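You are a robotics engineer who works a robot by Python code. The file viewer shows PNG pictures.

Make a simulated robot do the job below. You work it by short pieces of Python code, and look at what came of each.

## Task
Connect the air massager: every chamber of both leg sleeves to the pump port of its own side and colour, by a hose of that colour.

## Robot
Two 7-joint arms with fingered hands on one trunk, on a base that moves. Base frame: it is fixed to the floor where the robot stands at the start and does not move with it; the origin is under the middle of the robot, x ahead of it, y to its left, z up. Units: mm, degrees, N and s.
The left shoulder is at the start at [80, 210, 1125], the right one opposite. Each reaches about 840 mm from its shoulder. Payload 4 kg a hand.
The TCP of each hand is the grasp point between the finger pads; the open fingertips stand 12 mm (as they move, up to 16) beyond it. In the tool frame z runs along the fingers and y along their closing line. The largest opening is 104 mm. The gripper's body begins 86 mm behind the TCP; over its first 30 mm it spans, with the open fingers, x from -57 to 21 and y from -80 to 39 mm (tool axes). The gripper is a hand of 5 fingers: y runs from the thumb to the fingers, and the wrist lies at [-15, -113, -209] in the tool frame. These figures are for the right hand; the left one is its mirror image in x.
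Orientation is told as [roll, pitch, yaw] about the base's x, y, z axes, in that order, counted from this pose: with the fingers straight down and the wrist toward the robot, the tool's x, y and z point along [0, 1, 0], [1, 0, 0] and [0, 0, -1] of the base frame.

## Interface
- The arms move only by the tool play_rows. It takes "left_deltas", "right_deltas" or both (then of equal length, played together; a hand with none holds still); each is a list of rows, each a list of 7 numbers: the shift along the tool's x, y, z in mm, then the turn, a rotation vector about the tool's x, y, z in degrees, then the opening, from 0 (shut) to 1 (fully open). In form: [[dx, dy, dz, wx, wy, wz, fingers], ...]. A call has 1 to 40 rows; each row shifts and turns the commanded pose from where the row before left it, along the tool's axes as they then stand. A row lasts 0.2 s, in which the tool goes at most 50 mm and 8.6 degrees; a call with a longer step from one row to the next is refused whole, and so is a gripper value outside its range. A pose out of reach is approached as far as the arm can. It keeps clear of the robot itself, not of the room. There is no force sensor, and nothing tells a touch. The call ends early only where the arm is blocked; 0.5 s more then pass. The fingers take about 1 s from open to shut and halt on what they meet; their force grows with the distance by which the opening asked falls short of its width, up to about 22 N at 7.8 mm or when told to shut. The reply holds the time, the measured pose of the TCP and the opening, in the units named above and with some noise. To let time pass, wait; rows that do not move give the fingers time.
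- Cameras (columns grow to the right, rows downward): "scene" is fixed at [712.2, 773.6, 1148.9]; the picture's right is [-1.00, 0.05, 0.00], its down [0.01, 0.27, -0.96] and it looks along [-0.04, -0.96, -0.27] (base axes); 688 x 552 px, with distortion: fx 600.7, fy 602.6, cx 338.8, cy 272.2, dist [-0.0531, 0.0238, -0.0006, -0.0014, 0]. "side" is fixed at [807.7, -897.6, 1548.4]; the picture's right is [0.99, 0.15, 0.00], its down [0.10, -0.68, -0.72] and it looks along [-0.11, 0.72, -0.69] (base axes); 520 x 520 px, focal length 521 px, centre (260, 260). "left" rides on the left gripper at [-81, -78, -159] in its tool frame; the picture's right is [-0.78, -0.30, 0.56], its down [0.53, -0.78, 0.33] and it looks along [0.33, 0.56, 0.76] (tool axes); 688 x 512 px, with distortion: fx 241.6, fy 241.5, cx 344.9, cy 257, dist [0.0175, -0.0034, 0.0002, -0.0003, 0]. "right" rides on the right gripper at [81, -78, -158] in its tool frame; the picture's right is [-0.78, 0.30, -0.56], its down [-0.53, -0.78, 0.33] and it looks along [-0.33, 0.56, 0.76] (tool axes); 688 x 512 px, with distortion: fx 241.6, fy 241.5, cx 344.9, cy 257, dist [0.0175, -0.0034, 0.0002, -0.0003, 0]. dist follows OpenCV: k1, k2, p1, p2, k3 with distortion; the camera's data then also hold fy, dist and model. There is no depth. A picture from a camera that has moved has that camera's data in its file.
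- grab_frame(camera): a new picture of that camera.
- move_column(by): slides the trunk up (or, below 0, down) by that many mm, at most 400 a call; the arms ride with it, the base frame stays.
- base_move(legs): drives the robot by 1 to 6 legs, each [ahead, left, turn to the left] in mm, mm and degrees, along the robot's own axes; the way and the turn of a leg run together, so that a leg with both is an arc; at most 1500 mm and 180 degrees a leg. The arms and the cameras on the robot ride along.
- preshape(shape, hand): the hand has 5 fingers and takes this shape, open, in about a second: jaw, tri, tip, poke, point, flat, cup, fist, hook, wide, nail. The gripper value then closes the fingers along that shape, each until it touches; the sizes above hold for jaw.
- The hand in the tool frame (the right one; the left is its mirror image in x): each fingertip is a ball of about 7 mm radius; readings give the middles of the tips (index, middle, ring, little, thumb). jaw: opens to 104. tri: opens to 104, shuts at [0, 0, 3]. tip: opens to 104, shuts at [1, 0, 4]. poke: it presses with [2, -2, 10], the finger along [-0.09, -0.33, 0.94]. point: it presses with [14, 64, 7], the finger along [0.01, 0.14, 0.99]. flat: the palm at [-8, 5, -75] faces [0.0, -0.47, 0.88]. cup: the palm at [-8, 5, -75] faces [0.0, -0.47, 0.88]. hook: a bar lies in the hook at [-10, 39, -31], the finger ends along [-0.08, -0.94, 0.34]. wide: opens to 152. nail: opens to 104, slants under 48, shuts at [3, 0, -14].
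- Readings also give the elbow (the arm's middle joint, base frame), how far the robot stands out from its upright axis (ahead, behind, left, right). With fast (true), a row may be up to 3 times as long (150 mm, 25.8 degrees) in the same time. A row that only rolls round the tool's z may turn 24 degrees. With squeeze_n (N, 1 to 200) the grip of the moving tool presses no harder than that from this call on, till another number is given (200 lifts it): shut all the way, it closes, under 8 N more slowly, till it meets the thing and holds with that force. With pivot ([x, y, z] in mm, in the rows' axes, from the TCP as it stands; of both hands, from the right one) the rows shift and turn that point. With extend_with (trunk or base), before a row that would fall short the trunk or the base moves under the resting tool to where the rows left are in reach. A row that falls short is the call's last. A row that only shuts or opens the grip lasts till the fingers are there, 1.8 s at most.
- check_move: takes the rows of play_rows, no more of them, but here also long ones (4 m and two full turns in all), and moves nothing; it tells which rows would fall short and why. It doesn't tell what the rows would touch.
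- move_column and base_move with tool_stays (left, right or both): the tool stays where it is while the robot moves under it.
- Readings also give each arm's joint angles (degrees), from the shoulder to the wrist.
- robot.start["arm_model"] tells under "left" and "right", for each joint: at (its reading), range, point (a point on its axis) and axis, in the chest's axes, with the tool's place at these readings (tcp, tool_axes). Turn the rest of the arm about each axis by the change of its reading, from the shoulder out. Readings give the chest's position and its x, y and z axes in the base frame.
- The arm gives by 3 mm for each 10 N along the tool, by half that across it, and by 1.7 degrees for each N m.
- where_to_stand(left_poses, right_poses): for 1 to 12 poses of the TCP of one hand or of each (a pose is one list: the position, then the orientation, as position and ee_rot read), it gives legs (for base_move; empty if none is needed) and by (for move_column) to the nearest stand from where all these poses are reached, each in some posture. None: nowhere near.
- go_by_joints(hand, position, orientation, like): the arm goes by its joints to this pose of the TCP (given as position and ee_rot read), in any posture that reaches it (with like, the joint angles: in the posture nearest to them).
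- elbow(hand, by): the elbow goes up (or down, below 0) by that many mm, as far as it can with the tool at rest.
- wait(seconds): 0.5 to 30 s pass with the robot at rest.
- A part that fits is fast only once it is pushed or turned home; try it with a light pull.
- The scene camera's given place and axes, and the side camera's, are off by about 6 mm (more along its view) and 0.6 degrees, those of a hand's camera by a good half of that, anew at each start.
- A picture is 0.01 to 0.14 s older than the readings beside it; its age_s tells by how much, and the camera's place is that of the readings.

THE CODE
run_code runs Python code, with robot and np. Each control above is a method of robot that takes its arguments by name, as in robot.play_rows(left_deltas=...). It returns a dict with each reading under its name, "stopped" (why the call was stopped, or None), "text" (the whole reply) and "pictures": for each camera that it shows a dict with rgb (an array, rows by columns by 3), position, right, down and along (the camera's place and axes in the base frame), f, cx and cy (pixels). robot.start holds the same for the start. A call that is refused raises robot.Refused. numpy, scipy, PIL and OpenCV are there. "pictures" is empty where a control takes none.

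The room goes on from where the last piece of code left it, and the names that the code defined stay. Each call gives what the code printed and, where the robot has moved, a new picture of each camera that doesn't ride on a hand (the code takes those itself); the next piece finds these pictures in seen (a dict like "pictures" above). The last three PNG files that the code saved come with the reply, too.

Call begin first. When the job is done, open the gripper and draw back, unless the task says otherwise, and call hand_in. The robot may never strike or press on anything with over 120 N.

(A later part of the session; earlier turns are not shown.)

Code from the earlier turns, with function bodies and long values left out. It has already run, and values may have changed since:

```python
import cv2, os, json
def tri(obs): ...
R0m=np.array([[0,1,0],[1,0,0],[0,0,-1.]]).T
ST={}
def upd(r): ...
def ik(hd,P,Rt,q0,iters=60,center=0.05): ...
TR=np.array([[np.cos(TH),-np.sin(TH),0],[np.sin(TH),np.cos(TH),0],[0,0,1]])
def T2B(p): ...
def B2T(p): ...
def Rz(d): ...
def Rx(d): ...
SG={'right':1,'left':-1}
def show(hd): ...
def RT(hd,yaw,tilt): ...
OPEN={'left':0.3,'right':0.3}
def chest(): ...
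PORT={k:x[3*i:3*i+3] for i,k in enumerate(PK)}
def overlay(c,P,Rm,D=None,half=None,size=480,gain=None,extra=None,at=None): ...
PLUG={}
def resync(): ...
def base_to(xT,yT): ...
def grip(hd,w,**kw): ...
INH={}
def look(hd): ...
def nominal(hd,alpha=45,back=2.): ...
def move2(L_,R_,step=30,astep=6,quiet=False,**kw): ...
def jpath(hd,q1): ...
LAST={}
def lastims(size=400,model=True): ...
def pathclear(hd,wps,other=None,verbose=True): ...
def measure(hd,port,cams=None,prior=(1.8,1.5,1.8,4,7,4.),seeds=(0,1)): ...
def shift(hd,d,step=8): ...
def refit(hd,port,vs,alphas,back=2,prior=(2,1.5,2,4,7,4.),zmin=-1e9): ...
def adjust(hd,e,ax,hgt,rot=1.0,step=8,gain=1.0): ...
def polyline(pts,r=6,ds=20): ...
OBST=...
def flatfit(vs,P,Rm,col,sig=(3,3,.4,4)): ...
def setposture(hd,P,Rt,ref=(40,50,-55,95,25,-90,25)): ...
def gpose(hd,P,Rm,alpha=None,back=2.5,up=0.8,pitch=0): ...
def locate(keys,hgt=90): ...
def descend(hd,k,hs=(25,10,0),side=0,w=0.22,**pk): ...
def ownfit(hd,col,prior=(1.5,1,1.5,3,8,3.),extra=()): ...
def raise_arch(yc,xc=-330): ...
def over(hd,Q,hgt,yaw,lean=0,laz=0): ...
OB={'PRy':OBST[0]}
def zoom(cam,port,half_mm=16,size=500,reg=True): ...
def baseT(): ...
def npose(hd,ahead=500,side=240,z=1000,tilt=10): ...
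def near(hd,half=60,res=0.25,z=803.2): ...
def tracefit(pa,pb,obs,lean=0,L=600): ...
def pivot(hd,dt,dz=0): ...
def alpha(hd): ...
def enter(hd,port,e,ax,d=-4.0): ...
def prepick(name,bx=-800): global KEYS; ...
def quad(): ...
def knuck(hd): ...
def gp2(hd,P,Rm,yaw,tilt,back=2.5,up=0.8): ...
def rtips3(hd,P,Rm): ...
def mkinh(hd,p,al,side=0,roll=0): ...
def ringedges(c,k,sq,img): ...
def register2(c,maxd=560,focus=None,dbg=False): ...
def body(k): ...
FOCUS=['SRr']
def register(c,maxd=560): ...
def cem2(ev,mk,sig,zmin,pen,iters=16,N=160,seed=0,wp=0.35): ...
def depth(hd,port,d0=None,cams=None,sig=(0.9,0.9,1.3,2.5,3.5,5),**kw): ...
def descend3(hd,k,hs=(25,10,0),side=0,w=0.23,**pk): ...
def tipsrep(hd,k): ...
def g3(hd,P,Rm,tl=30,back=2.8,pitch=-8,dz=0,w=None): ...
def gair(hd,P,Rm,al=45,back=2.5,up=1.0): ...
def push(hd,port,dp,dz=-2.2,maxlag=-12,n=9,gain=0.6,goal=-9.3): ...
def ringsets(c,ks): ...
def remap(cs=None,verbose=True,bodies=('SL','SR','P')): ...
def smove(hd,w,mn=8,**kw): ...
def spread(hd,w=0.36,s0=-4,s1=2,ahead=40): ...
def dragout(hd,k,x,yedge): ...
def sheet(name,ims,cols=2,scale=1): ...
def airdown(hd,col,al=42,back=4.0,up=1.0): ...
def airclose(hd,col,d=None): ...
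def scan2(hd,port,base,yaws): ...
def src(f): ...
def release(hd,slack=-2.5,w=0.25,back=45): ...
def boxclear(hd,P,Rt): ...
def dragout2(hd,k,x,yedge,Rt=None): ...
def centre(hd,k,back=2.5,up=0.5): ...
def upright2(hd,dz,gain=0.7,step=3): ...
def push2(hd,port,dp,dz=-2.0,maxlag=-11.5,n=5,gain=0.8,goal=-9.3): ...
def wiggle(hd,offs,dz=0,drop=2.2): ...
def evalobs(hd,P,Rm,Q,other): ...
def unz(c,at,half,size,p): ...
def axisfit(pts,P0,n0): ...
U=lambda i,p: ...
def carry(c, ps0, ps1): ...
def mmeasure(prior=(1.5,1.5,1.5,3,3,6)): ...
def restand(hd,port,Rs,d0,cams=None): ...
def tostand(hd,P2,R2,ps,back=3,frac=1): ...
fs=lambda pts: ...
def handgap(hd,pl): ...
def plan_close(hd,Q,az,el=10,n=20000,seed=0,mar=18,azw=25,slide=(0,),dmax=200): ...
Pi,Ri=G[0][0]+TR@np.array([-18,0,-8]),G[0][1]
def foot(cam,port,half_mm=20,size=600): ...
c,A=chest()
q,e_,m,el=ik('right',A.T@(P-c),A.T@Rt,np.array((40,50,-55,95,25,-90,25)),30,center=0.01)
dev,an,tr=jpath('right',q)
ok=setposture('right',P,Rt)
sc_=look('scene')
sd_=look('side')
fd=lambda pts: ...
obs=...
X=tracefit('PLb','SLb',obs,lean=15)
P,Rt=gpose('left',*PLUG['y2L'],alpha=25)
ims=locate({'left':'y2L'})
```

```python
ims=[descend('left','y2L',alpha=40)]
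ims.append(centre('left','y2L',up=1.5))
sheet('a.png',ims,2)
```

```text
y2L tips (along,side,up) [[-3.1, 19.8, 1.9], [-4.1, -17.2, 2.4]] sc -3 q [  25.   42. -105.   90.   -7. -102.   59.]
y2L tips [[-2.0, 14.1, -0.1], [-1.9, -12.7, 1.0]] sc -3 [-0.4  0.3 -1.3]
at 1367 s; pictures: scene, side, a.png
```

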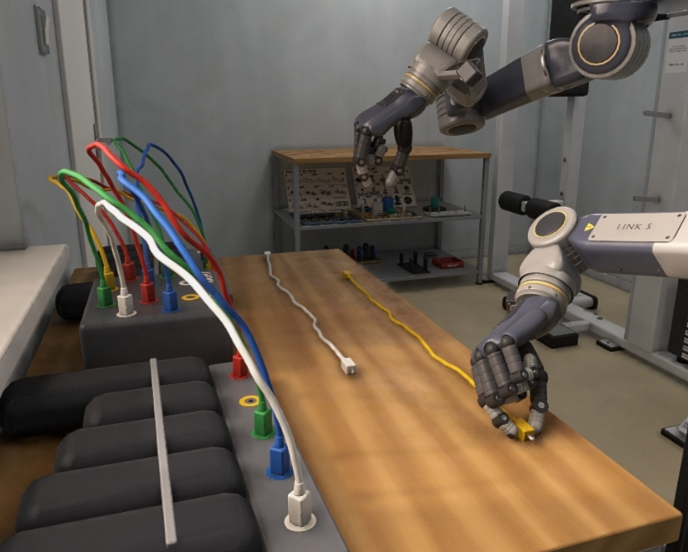

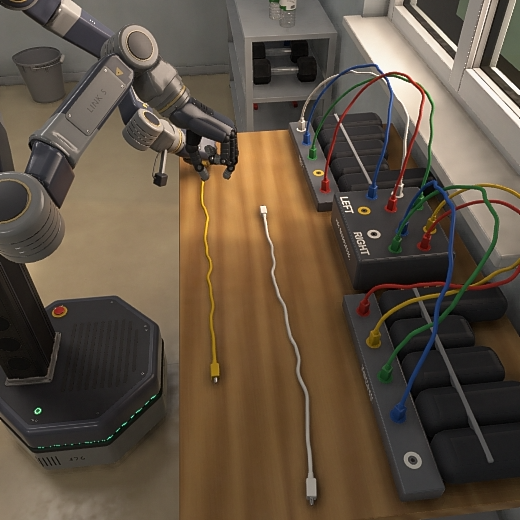

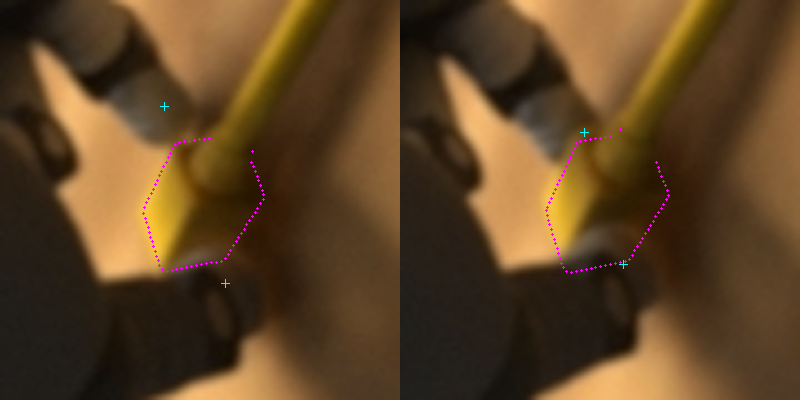

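```python
print(ST['left_width'],OPEN)
grip('left',0.0); print(ST['left_width']); shift('left',(0,0,12),step=6)
INH['left']=nominal('left',40,2.0)
Rt=TR@Rx(-SG['left']*40)@R0m
pathclear('left',[(T2B((-335,548,830)),Rt),(T2B((-335,548,882)),RT('left',0,-12))])
ims=dragout2('left','y2L',-335,548,Rt)
sheet('a.png',ims,2)
```

```text
22.3 {'left': 0.22, 'right': 0.21}
17.3
 clearance (3, 0, array([-371.,  390.,  822.])) joint margin 14 q2min 44 q end [  84.   67. -104.   98.   63.  -42.   23.]
[-333.31  546.44  802.36] [ 0.02  1.   -0.07] [ 0.99 -0.03 -0.12] 13.609167835201642
at 1380 s; pictures: scene, side, a.png
```

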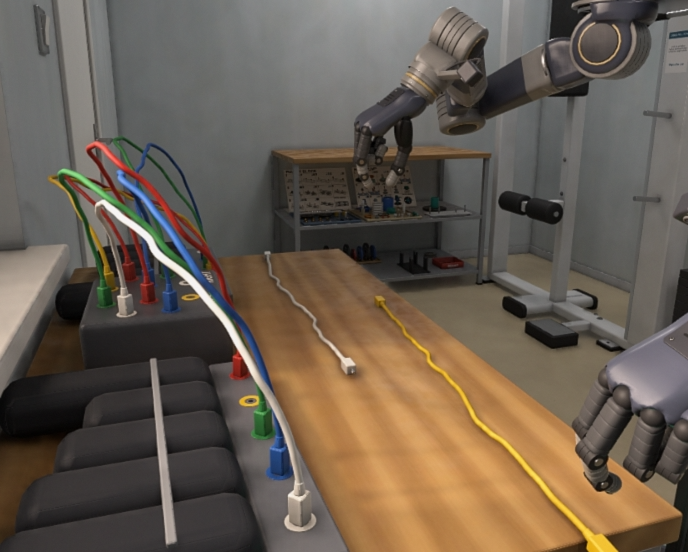

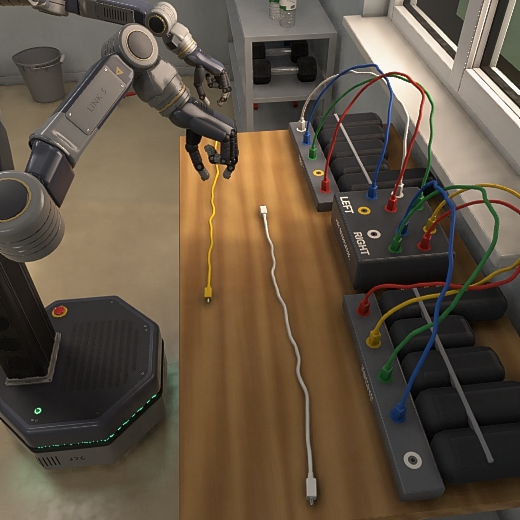

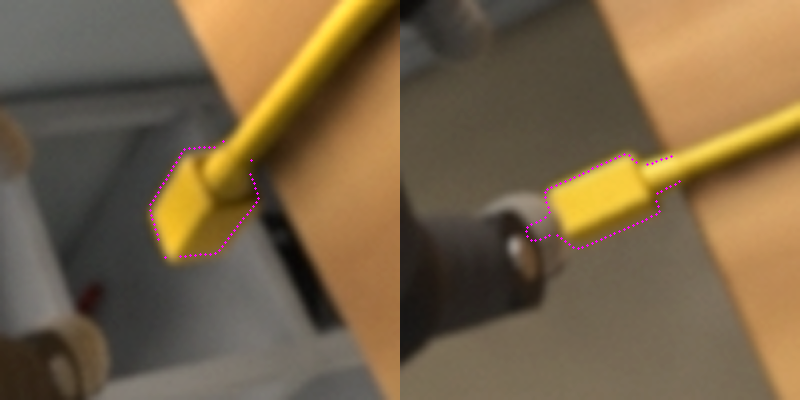

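```python
ims=airdown('left','y',al=38,back=2.5,up=0.8)
cs=[look('scene'),look('side')]
P0=tri([(cs[0],(380,300)),(cs[1],(208,292))]); P0=P0[0] if isinstance(P0,tuple) else P0
print(B2T(P0)); P0=np.r_[P0[:2],807.]
P,Rm=flatfit(cs,P0,PLUG['y2R'][1],'y',sig=(4,4,.3,4)); PLUG['y2R']=(P,Rm); print(B2T(P),Rm[:,2]@TR,LAST['score'])
ims+=[overlay(c,P,Rm,size=400) for c in cs]
sheet('a.png',ims,3)
```

```text
[-335.2   547.36  803.22] [[-7.9, 20.5, -5.0, 798.7], [6.1, 20.8, 5.2, 808.0], [-2.2, -20.6, 1.4, 804.8]] 7 [ 1.13 -1.26  0.41]
[-380.49  -83.5   808.93]
[-380.61  -84.52  806.98] [-0.04 -1.    0.  ] 10.061618254767073
at 1385 s; pictures: scene, side, a.png
```

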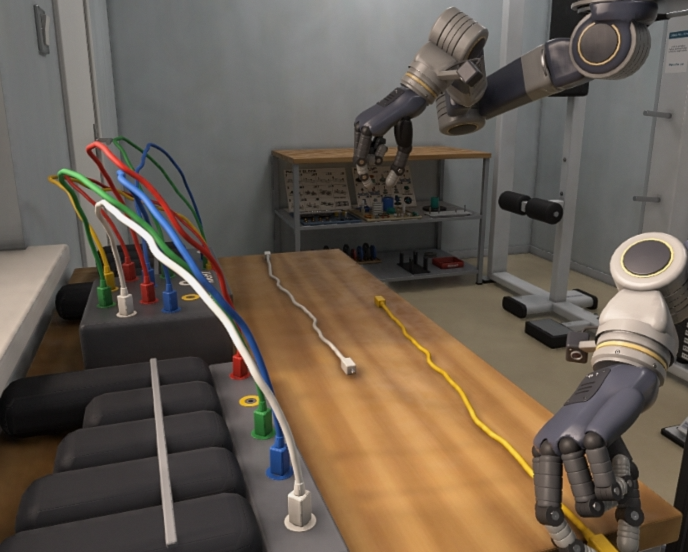

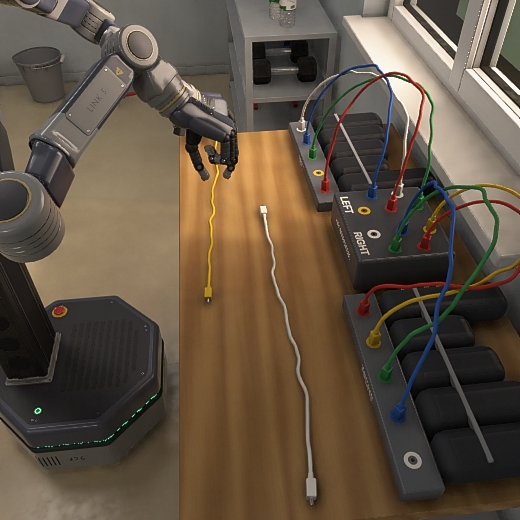

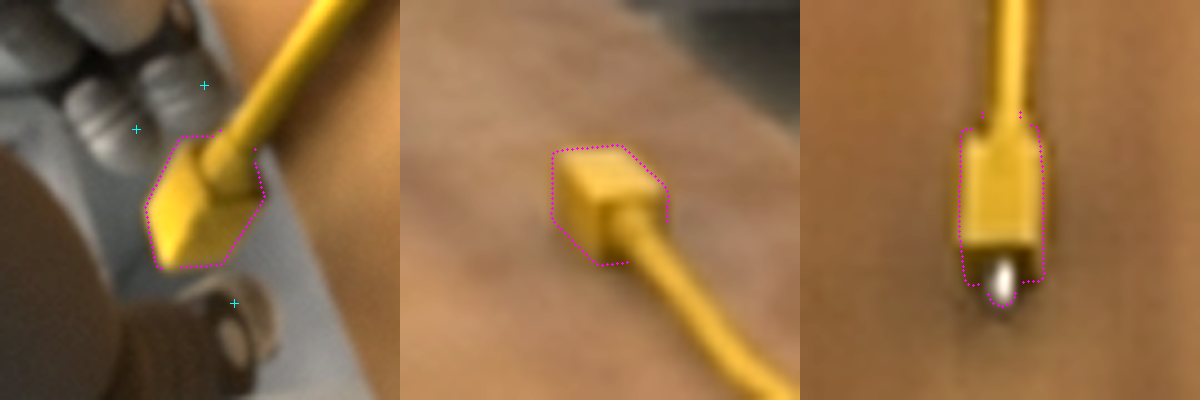

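```python
grip('left',0.0); shift('left',(0,0,22),step=8); print(ST['left_fingertips'])
INH['left']=mkinh('left',(2.2,0,5.5),39)
ims=ownfit('left','y',prior=(2,1.5,2,4,6,8.))
P,Rt=gpose('right',*PLUG['y2R'],alpha=25); P2,R2=gpose('right',*PLUG['y2R']); pathclear('right',[(P+[0,0,90],Rt)]); pathclear('right',[(P+[0,0,90],Rt),(P2+[0,0,25],R2)])
ims+=locate({'right':'y2R'})
ims.append(descend('right','y2R'))
ims.append(centre('right','y2R'))
sheet('a.png',[cv2.resize(i,(400,400)) for i in ims],4)
```

```text
[[-6.7, 10.7, 4.2], [11.0, 10.5, 3.4], [25.2, -5.3, -64.2], [36.6, -6.5, -71.0], [0.6, -12.7, 1.5]]
left inh [1.8 0.4 6. ] al 41 side -3 lean [  2. -83.] sc 5 w 8.8
 clearance (82, 0, array([-380.,  -81.,  901.])) joint margin 23 q2min 62 q end [  72.   62. -110.  117.   13.  -82.   49.]
 clearance (16, 0, array([-380.,  -79.,  835.])) joint margin 17 q2min 54 q end [  53.   54. -122.   99.   -7.  -98.   55.]
y2R [-380.3  -82.8  807. ] moved [ 0.3  1.7 -0. ] dir -93.6 sc 4
y2R tips (along,side,up) [[-1.1, 17.8, 0.6], [-2.1, -19.8, 2.1]] sc -4 q [  52.   51. -123.   94.   -8.  -97.   58.]
y2R tips [[-5.6, 14.2, 1.9], [-6.0, -12.7, 2.3]] sc -4 [-0.  -0.  -2.5]
at 1396 s; pictures: scene, side, a.png
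```

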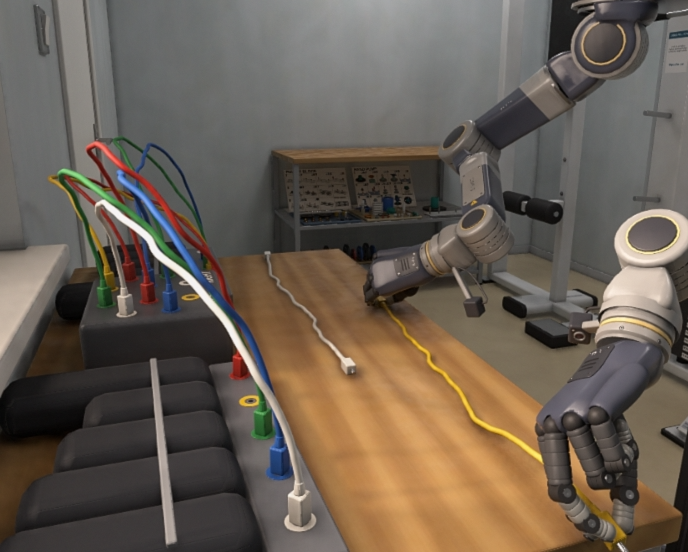

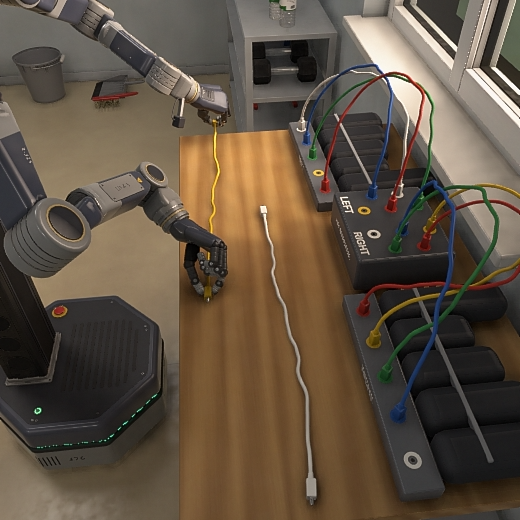

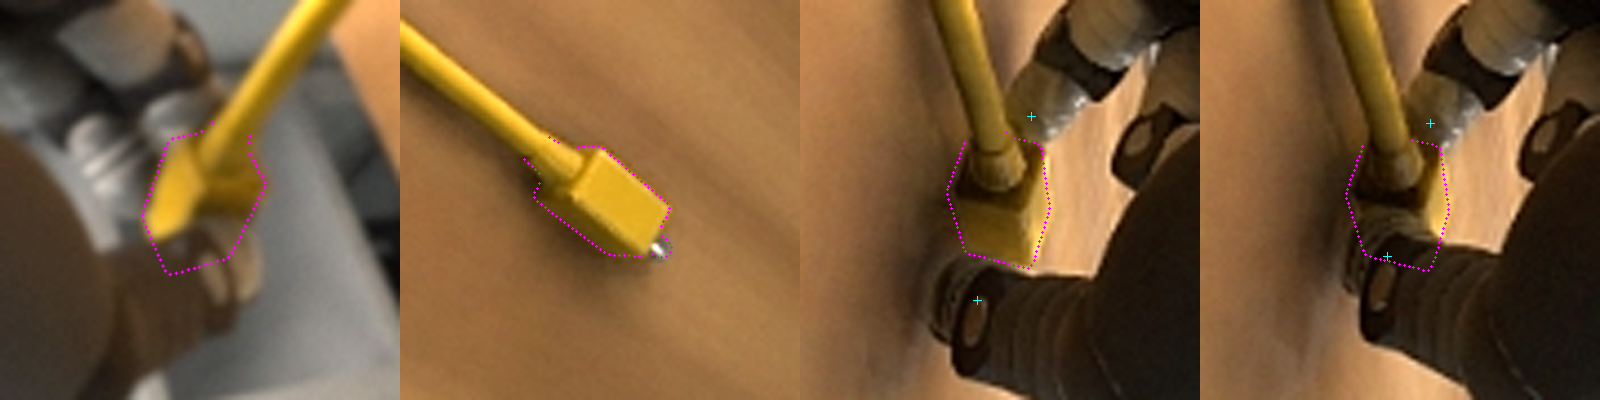

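```python
shift('right',(0,0,1.0),step=3)
grip('right',0.0); shift('right',(0,0,14),step=7); INH['right']=nominal('right',50,4.5); print(ST['right_width'],ST['right_fingertips'][0],ST['right_fingertips'][4])
ims=ownfit('right','y')
raise_arch(228,xc=-345)
ims+=ownfit('left','y')+ownfit('right','y'); print(ST['left_fingertips'])
sheet('a.png',ims,3)
```

```text
10.4 [2.0, 10.5, 4.2] [-0.6, -14.2, 1.8]
right inh [-0.6 -2.1  7.5] al 55 side 1 lean [ 2. 84.] sc -3 w 10.4
left T [-344.92  434.14 1039.8 ] rpy [-40.   -0.2  35. ] w 7.6 q [ 82.  44. -74. 123.  50. -71.  57.] elb [-724.  636. 1016.]
  err [ 0.22 -1.12  0.2 ] [-0.11  0.16 -0.3 ]
right T [-344.89   22.87 1040.7 ] rpy [40.   0.3 -5.3] w 9.5 q [ 80.  43. -73. 123.  50. -72.  57.] elb [-719. -183. 1015.]
  err [-0.14  0.1  -0.7 ] [-0.03 -0.3   0.  ]
left inh [-0.6  0.7  7. ] al 41 side -4 lean [ 7. -7.] sc -3 w 7.6
right inh [-1.  -1.9  7.2] al 53 side -0 lean [-1. -3.] sc 3 w 9.5
[[-7.1, 10.4, 3.8], [7.9, 8.0, 4.1], [25.0, -4.3, -65.7], [36.6, -6.5, -71.0], [-0.5, -13.1, 1.5]]
at 1405 s; pictures: scene, side, a.png
```

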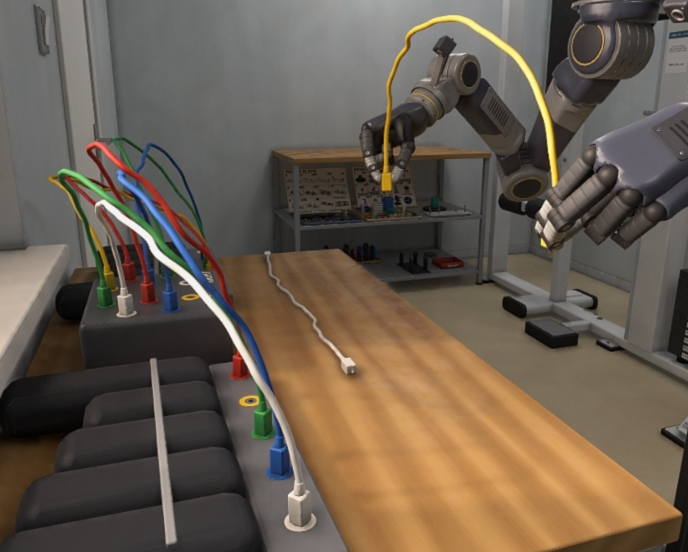

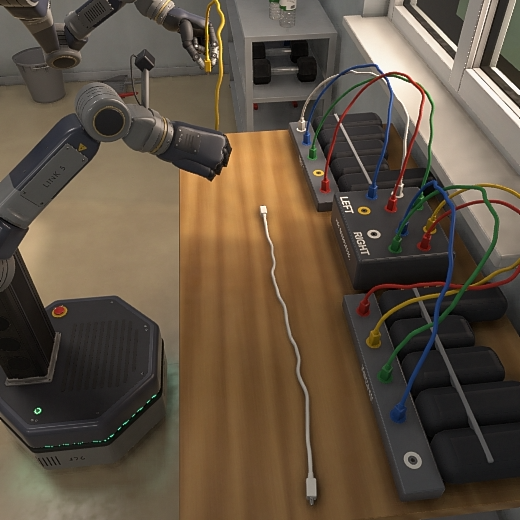

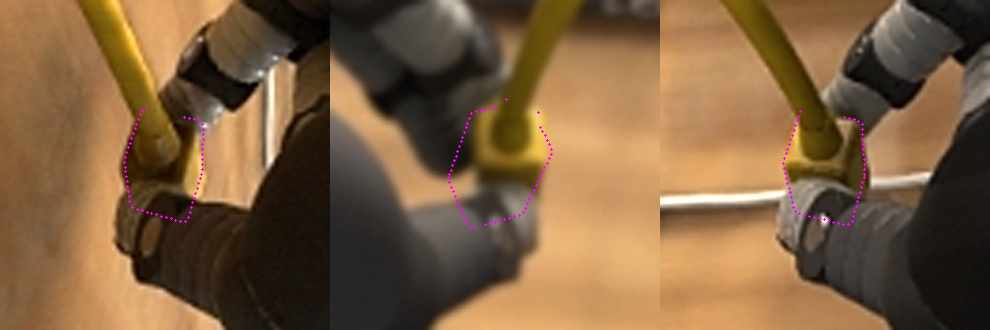

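```python
INH['left']=mkinh('left',(-1,0.5,7.5),60); INH['right']=mkinh('right',(-1.2,-1.2,7),50)
def base_to2(xT,yT):
    xyh=ST['robot x, y, heading']; d=T2B((xT,yT,0))-np.array([xyh[0],xyh[1],0]); d=Rz(-xyh[2])@d
    upd(robot.base_move(legs=[[float(d[0]),float(d[1]),float(14.7-xyh[2])]])); resync(); print(baseT(),ST['robot x, y, heading'])
base_to2(-745,165); remap()
R1=over('right',T2B((-130,10,950)),0,-45,2,0); L1=over('left',T2B((-260,380,930)),0,20,4,-20)
R2=over('right',PORT['PLy'],20,-50); L2=over('left',T2B((-250,365,890)),0,15,4,-20)
c1=pathclear('right',[R1,R2],other=L2); c2=pathclear('left',[L1,L2],other=R2)
assert min(c1,c2)>8
move2(L1,R1,step=20,astep=4,quiet=True)
move2(L2,R2,step=15,astep=4,quiet=True)
FOCUS[0]='PLy'
e,ax=measure('right','PLy',('right','left','scene')); print(ST['left_fingertips'])
sheet('a.png',lastims(400)+lastims(400,False),3)
```

```text
[-742.21  169.8     0.  ] [190.0, -77.1, 14.5]
SL 8 shift [-0.4 -0. ] turn -0.23 rad -0.01; SR 5 shift [-0.2  0.1] turn 0.07 rad 0.15; P 17 shift [-0.2 -0. ] turn 0.06 rad -0.03; 
 clearance (31, 0, array([-53.,  33., 935.])) joint margin 27 q2min 42 q end [ 26.  49. -65.  73.   4. -61. 107.]
 clearance (99, 0, array([-250.,  369.,  919.])) joint margin 27 q2min 41 q end [ 76.  41. -86. 107.  40. -63.  48.]
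PLy tip [ 0.1 -2.7 18.8] lean [-0.2  5.5] | inh [-0.5  0.4  7.5] al 47 sc -13 sp 0.0 w 10.3 lag [2.3 0.4 1.5]
[[-10.2, 10.1, 5.1], [9.2, 2.9, 2.1], [25.0, -4.3, -65.7], [36.6, -6.5, -71.0], [-0.8, -9.0, 2.7]]
at 1414 s; pictures: scene, side, a.png
```

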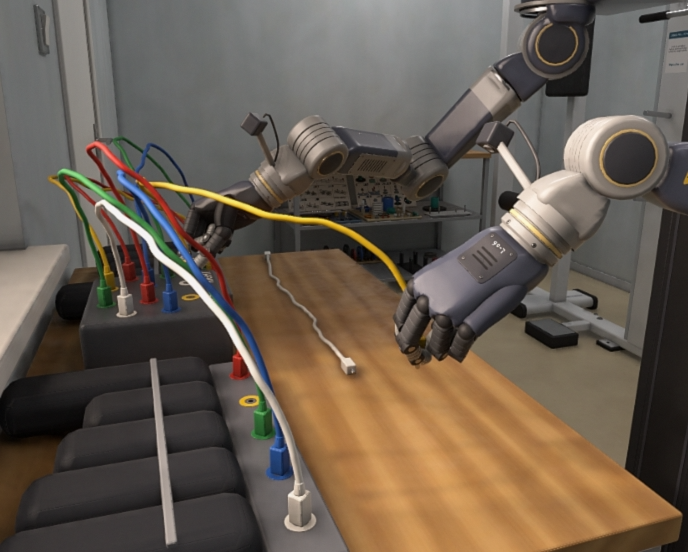

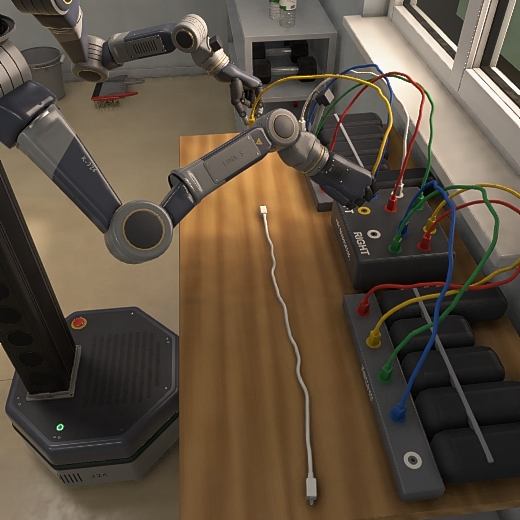

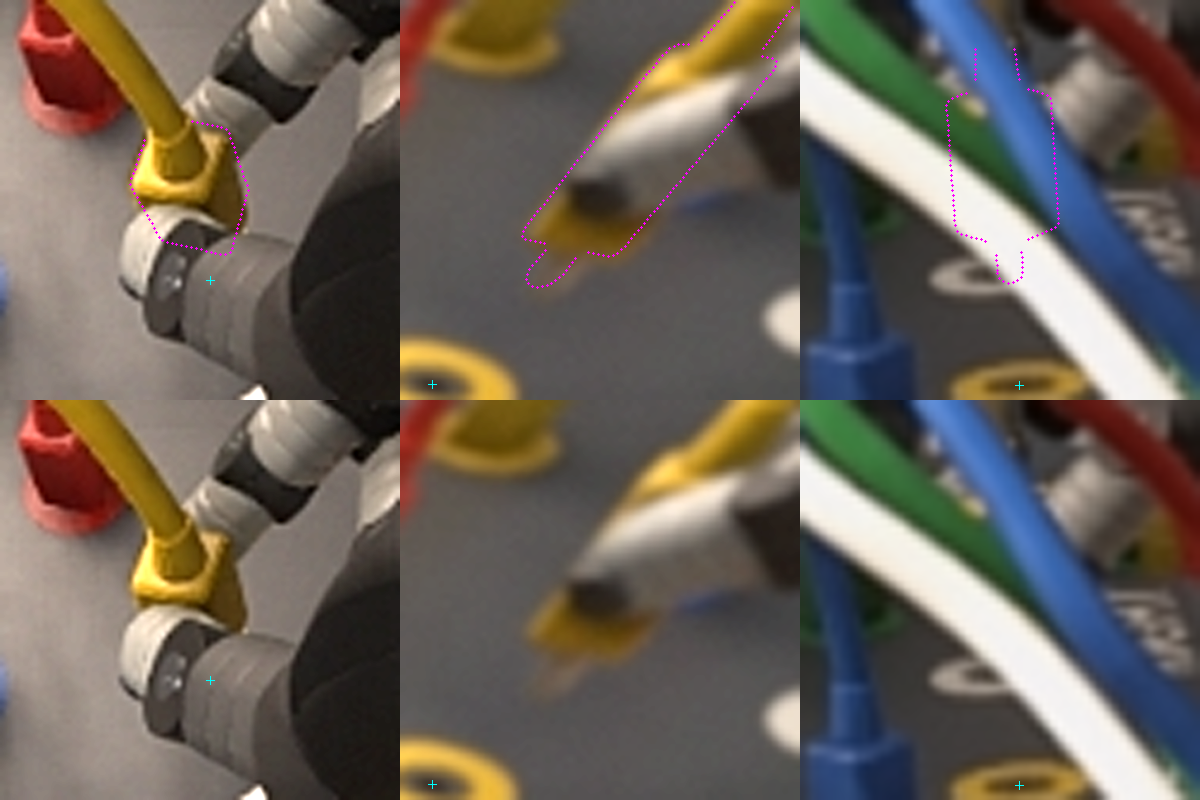

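```python
vs=LAST['views'][:2]
e,ax=refit('right','PLy',vs,(34,40,46),back=4)
sheet('a.png',lastims(400)+lastims(400,False),2)
```

```text
[(0, 46), (0, 40), (-1, 34)]
PLy tip [-3.8  1.  19.2] lean [ 6.1 -1. ] | inh [-0.4 -1.4  7.1] al 46 sc 0 sp 0.0 w 10.3 lag [2.3 0.4 1.5]
at 1414 s; pictures: a.png
```

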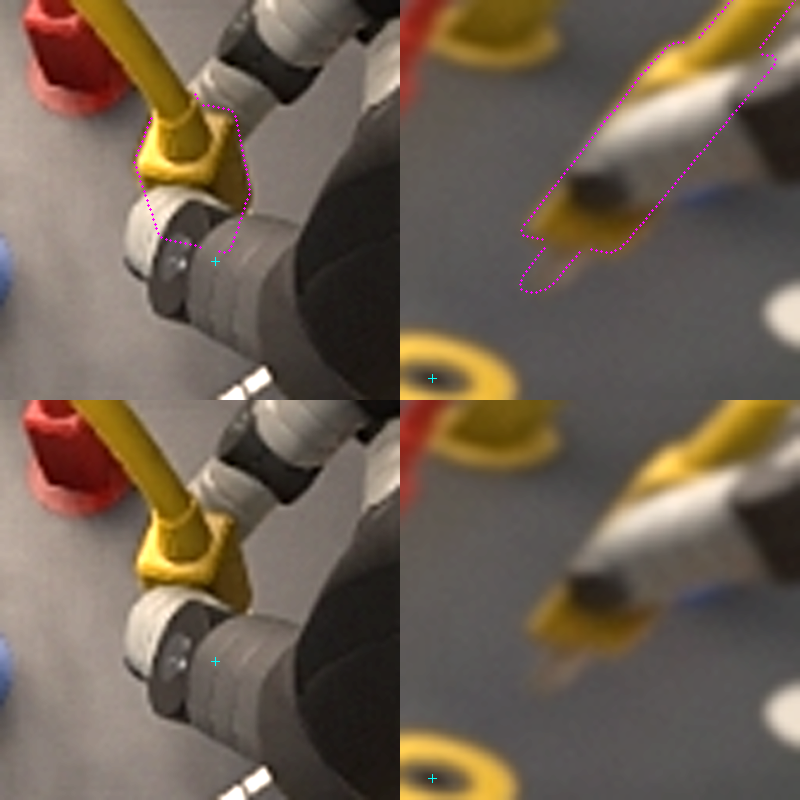

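```python
e2=TR@np.array([-3.0,-1.5,19.0]); ax2=TR@np.array([-np.radians(5),-np.radians(3),-1]); ax2/=np.linalg.norm(ax2)
adjust('right',e2,ax2,4,rot=0.7)
e,ax=measure('right','PLy',('right','left','scene'))
sheet('a.png',lastims(400)+[zoom(n,'PLy',half_mm=20,size=400) for n in ('side','left','scene')],3)
```

```text
PLy tip [-3.9  4.3  3.6] lean [ 7.4 -4.8] | inh [-3.  -2.9  5.4] al 43 sc 1 sp 0.0 w 10.2 lag [ 0.1 -1.2  1.6]
at 1416 s; pictures: scene, side, a.png
```

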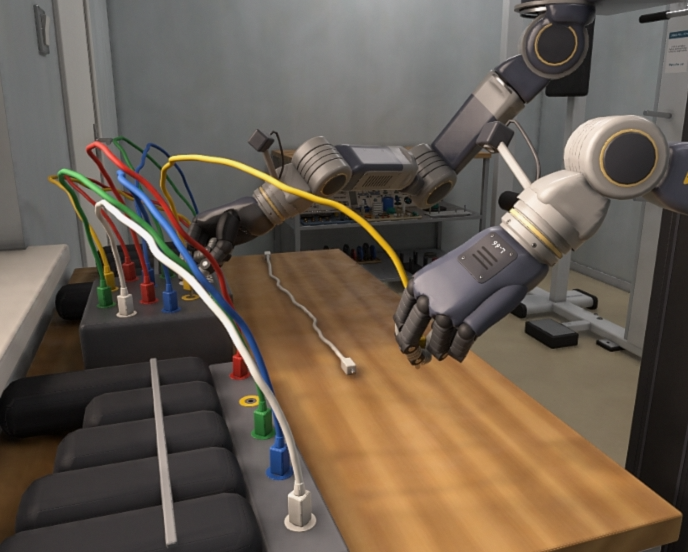

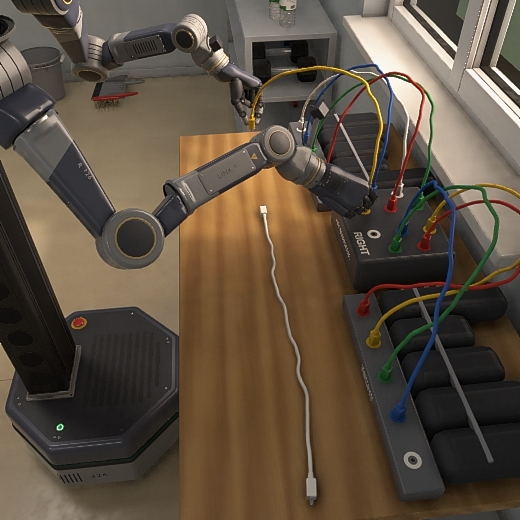

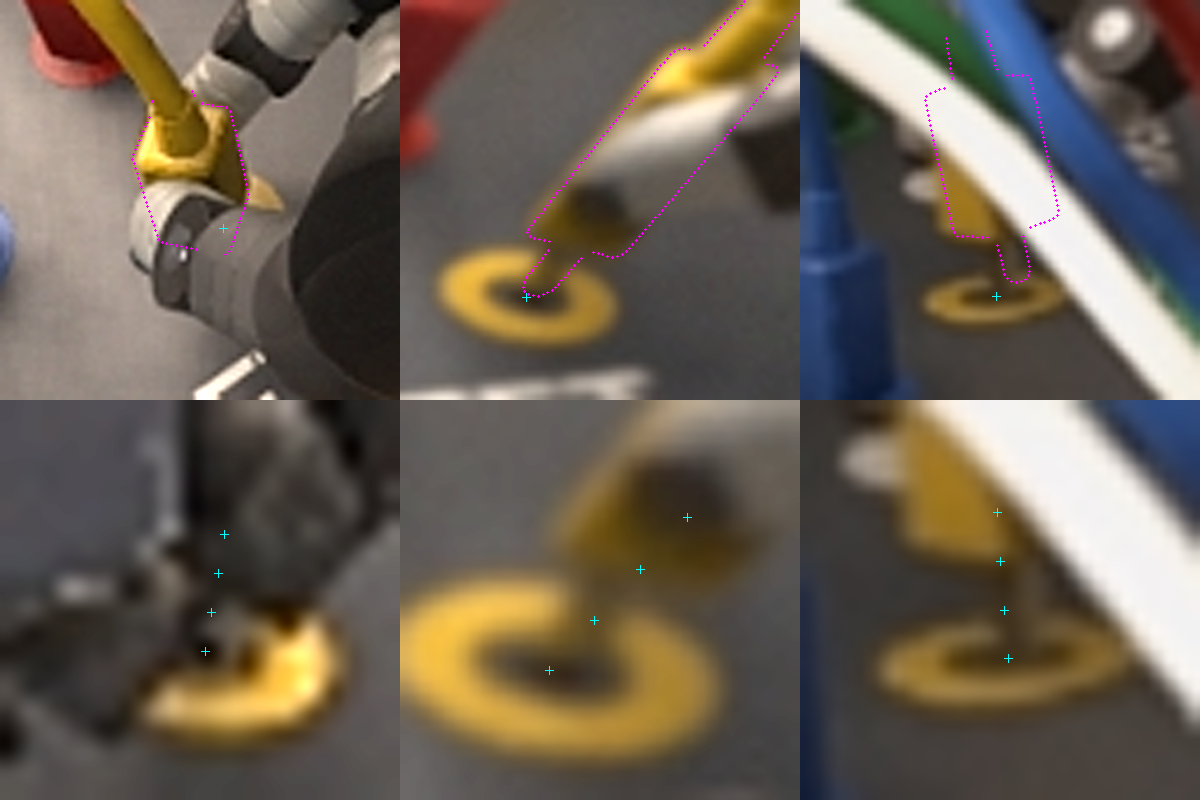

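```python
def man(e_,ln):
    ax=TR@np.array([-np.radians(ln[0]),-np.radians(ln[1]),-1]); return TR@np.array(e_,float),ax/np.linalg.norm(ax)
INH['right']=mkinh('right',(-1.5,-1.5,6.5),44)
adjust('right',*man((-1.9,2.2,3.3),(5,-2)),2.2,rot=0.6,step=4)
e,ax=measure('right','PLy',prior=(1.2,1,1.2,2.5,4,3.))
sheet('a.png',lastims(400)+[zoom(n,'PLy',half_mm=20,size=400) for n in ('side','left','scene')],3)
```

```text
PLy tip [2.  0.9 3.7] lean [-1.8 -0.1] | inh [-2.5 -1.1  8.3] al 46 sc 5 sp 0.0 w 10.2 lag [ 1.1 -1.1 -0.9]
at 1420 s; pictures: scene, side, a.png
```

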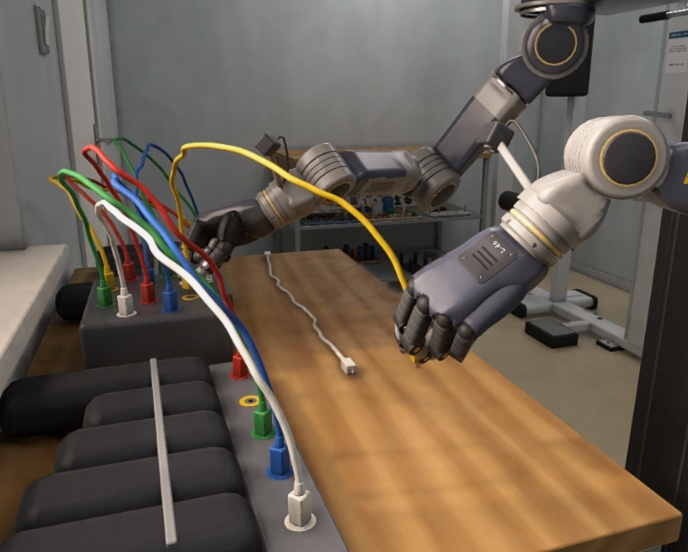

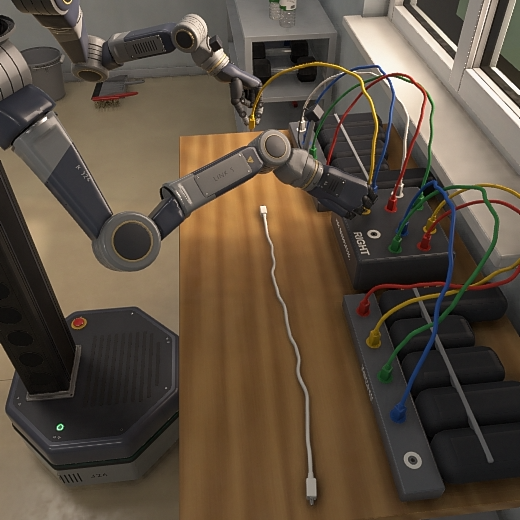

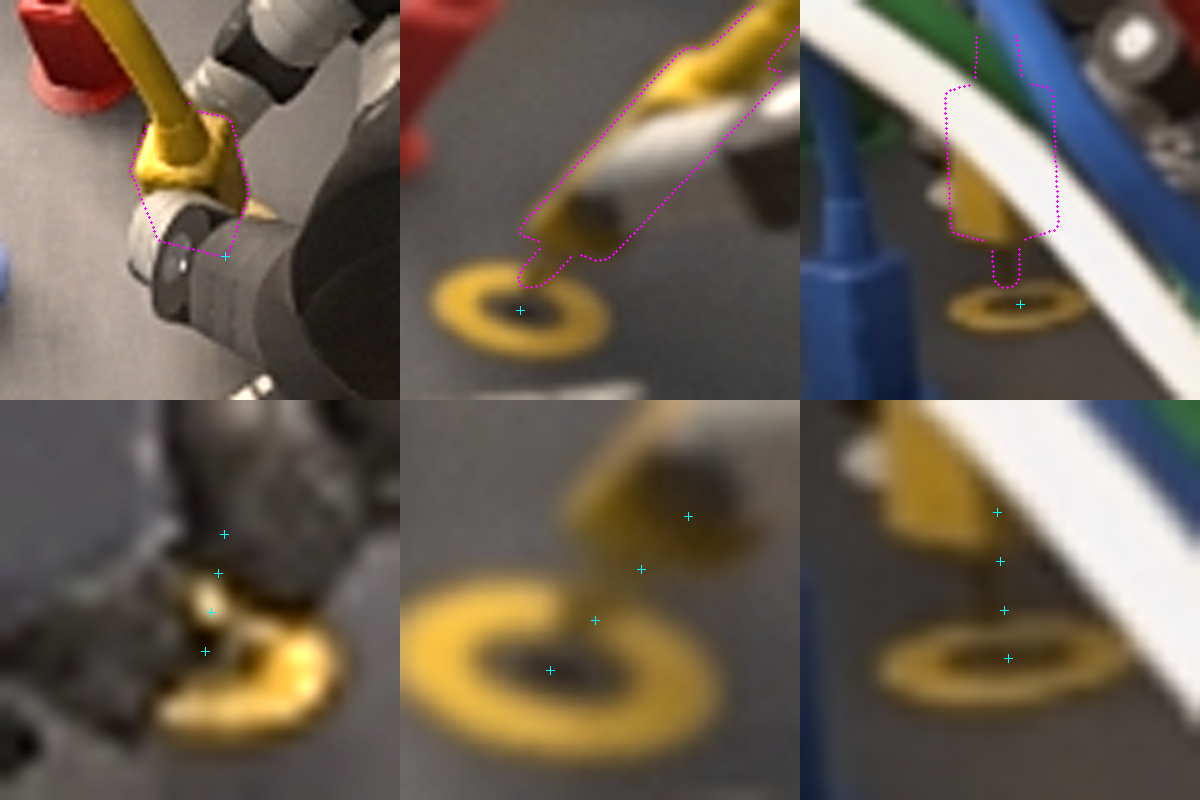

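```python
smove('left',[over('left',T2B((-248,365,890)),0,15,7,-5)],step=10,astep=2)
adjust('right',e,ax,2.0,rot=0.2,gain=0.8,step=3)
e,ax=measure('right','PLy',prior=(1.2,1,1.2,2.5,4,3.))
ims=lastims(400)
if np.hypot(e[0],e[1])<1.8:
    dp=enter('right','PLy',e,ax,d=-4.5)
sheet('a.png',ims+[zoom(n,'PLy',half_mm=20,size=400) for n in ('side','left','scene')],3)
```

```text
clearance (97, 3, array([-246.,  369.,  919.])) joint margin 35 q2min 43 q end [ 72.  43. -83. 105.  43. -66.  49.]
PLy tip [1.5 0.  0.3] lean [-0.3 -0.9] | inh [-3.4 -2.5  7.6] al 45 sc 4 sp 0.0 w 10.2 lag [-0.7 -0.9  0.1]
PLy depth -1.4 lean [-4.6 -0.2] off [0.3 0.3] sc 8 cmd z 911.7 lag [ 1.6 -0.7 -1. ] inh [-1.9 -1.9  6.9] al 49 knuck 17.3
at 1425 s; pictures: scene, side, a.png
```

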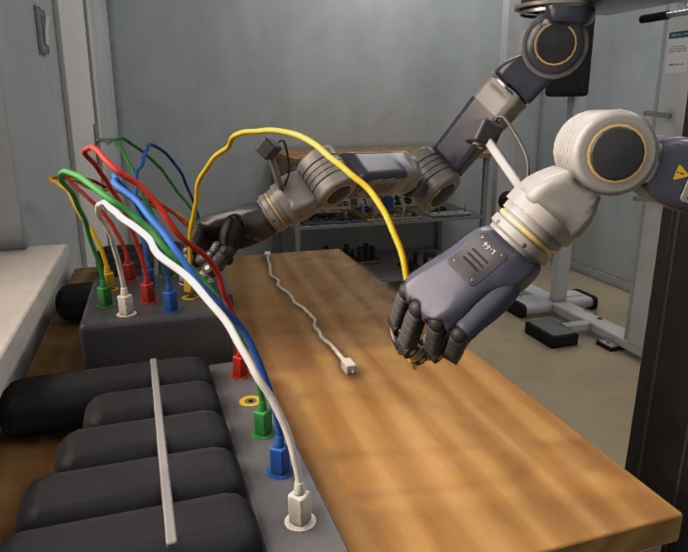

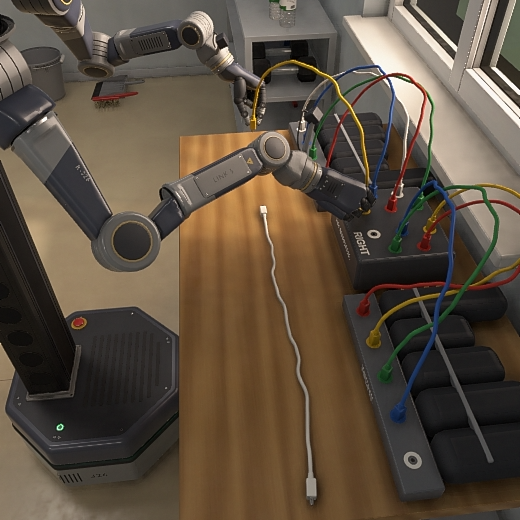

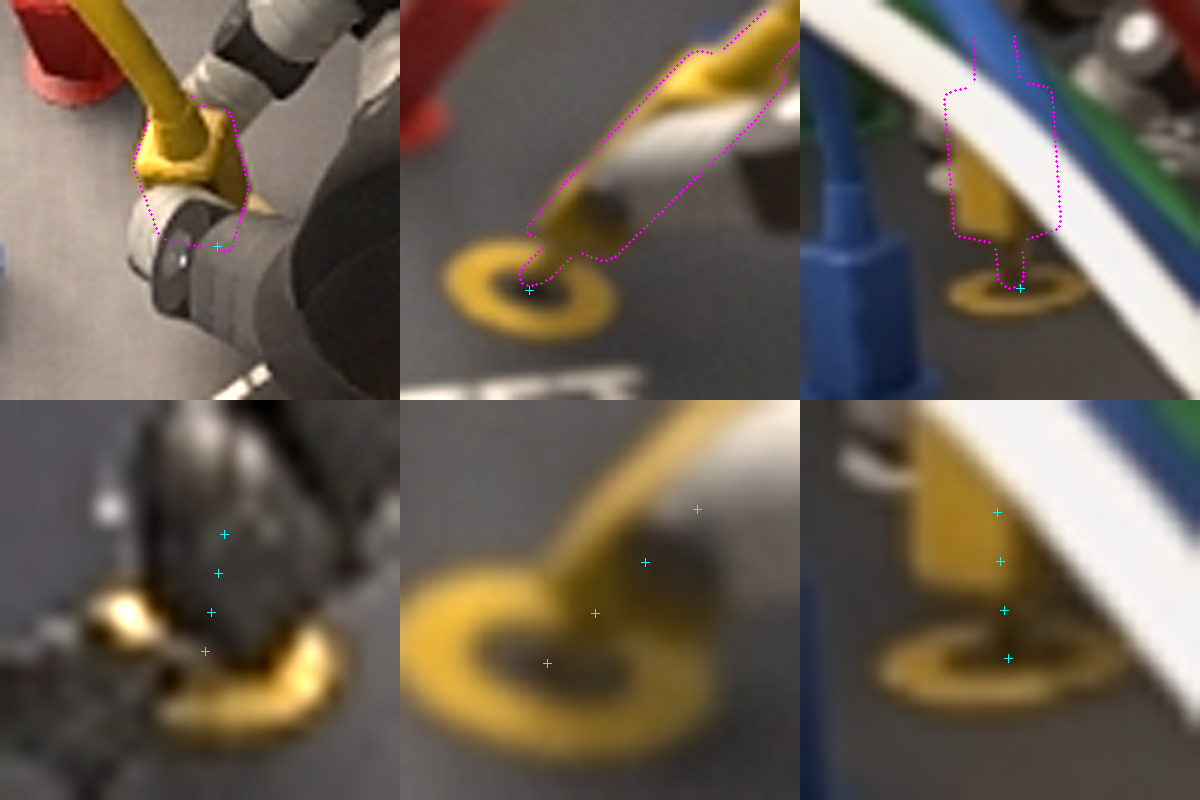

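```python
dp=push2('right','PLy',dp,n=5,maxlag=-9)
sheet('a.png',lastims(400)+[zoom(n,'PLy',half_mm=20,size=400) for n in ('side','left','scene')],3)
```

```text
PLy depth -1.6 lean [-1.6  0.7] off [0.6 0.2] sc 5 cmd z 909.8 lag [ 0.1 -1.9 -2.5] inh [-2.6 -1.7  5.6] al 46 knuck 15.4
PLy depth -3.4 lean [ 0.5 -1. ] off [ 0.5 -0. ] sc 4 cmd z 907.8 lag [ 1.1 -0.9 -2.8] inh [-3.6 -0.5  6.3] al 45 knuck 13.2
PLy depth -5.3 lean [ 2.2 -2.3] off [0.3 0. ] sc 3 cmd z 905.8 lag [-0.1 -0.7 -3.3] inh [-3.1 -2.4  5. ] al 45 knuck 11.7
PLy depth -3.8 lean [-1.2  0.3] off [0.2 0.1] sc 3 cmd z 903.9 lag [ 1.5 -1.1 -5.7] inh [-1.1 -0.6  6.5] al 46 knuck 13.6
PLy depth -5.4 lean [1.  0.9] off [ 0.5 -0.1] sc 4 cmd z 902.0 lag [-0.1 -0.1 -4.7] inh [-1.8 -0.8  5.2] al 43 knuck 9.7
at 1431 s; pictures: scene, side, a.png
```

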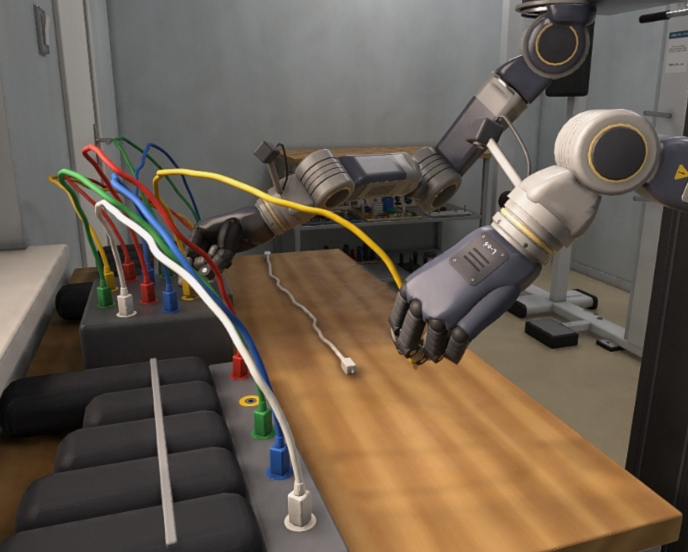

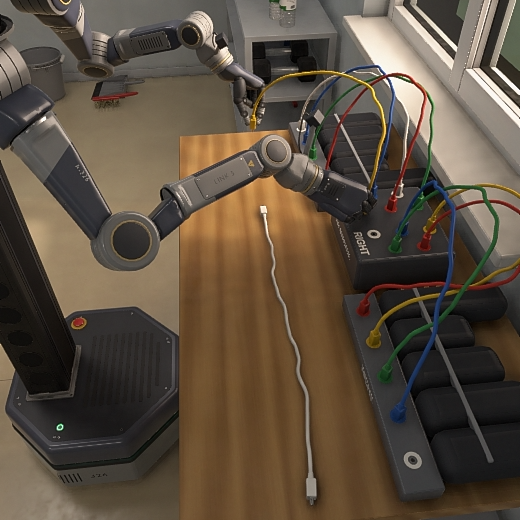

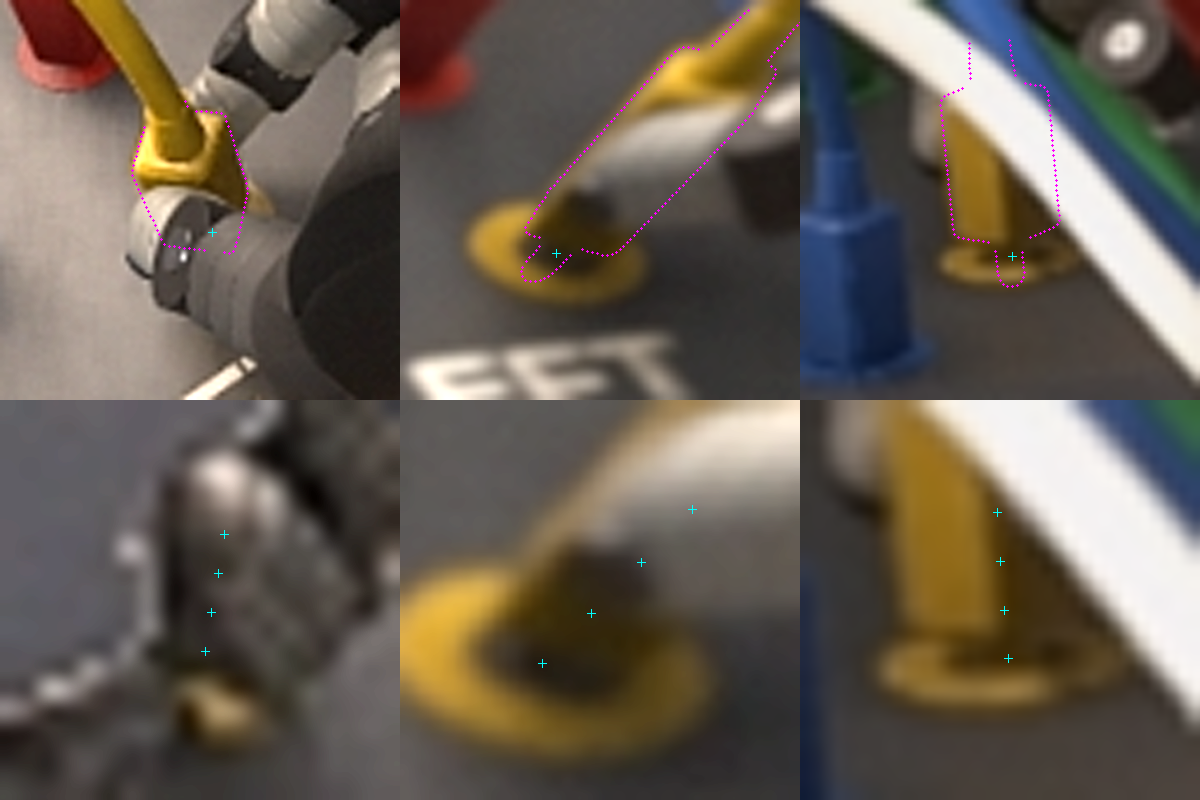

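```python
dp=push2('right','PLy',dp,n=5,maxlag=-10); print(ST['left_fingertips'])
sheet('a.png',lastims(400)+[zoom(n,'PLy',half_mm=20,size=400) for n in ('side','left','scene')],3)
```

```text
PLy depth -9.5 lean [ 0.8 -0.6] off [ 0.2 -0. ] sc 7 cmd z 900.0 lag [ 0.6 -1.9 -4.3] inh [-2.2 -0.8  5.6] al 44 knuck 8.0
[[-10.2, 9.9, 5.6], [10.2, -4.5, -3.1], [25.0, -4.3, -65.7], [36.6, -6.5, -71.0], [-1.4, -9.1, 3.2]]
at 1432 s; pictures: scene, side, a.png
```

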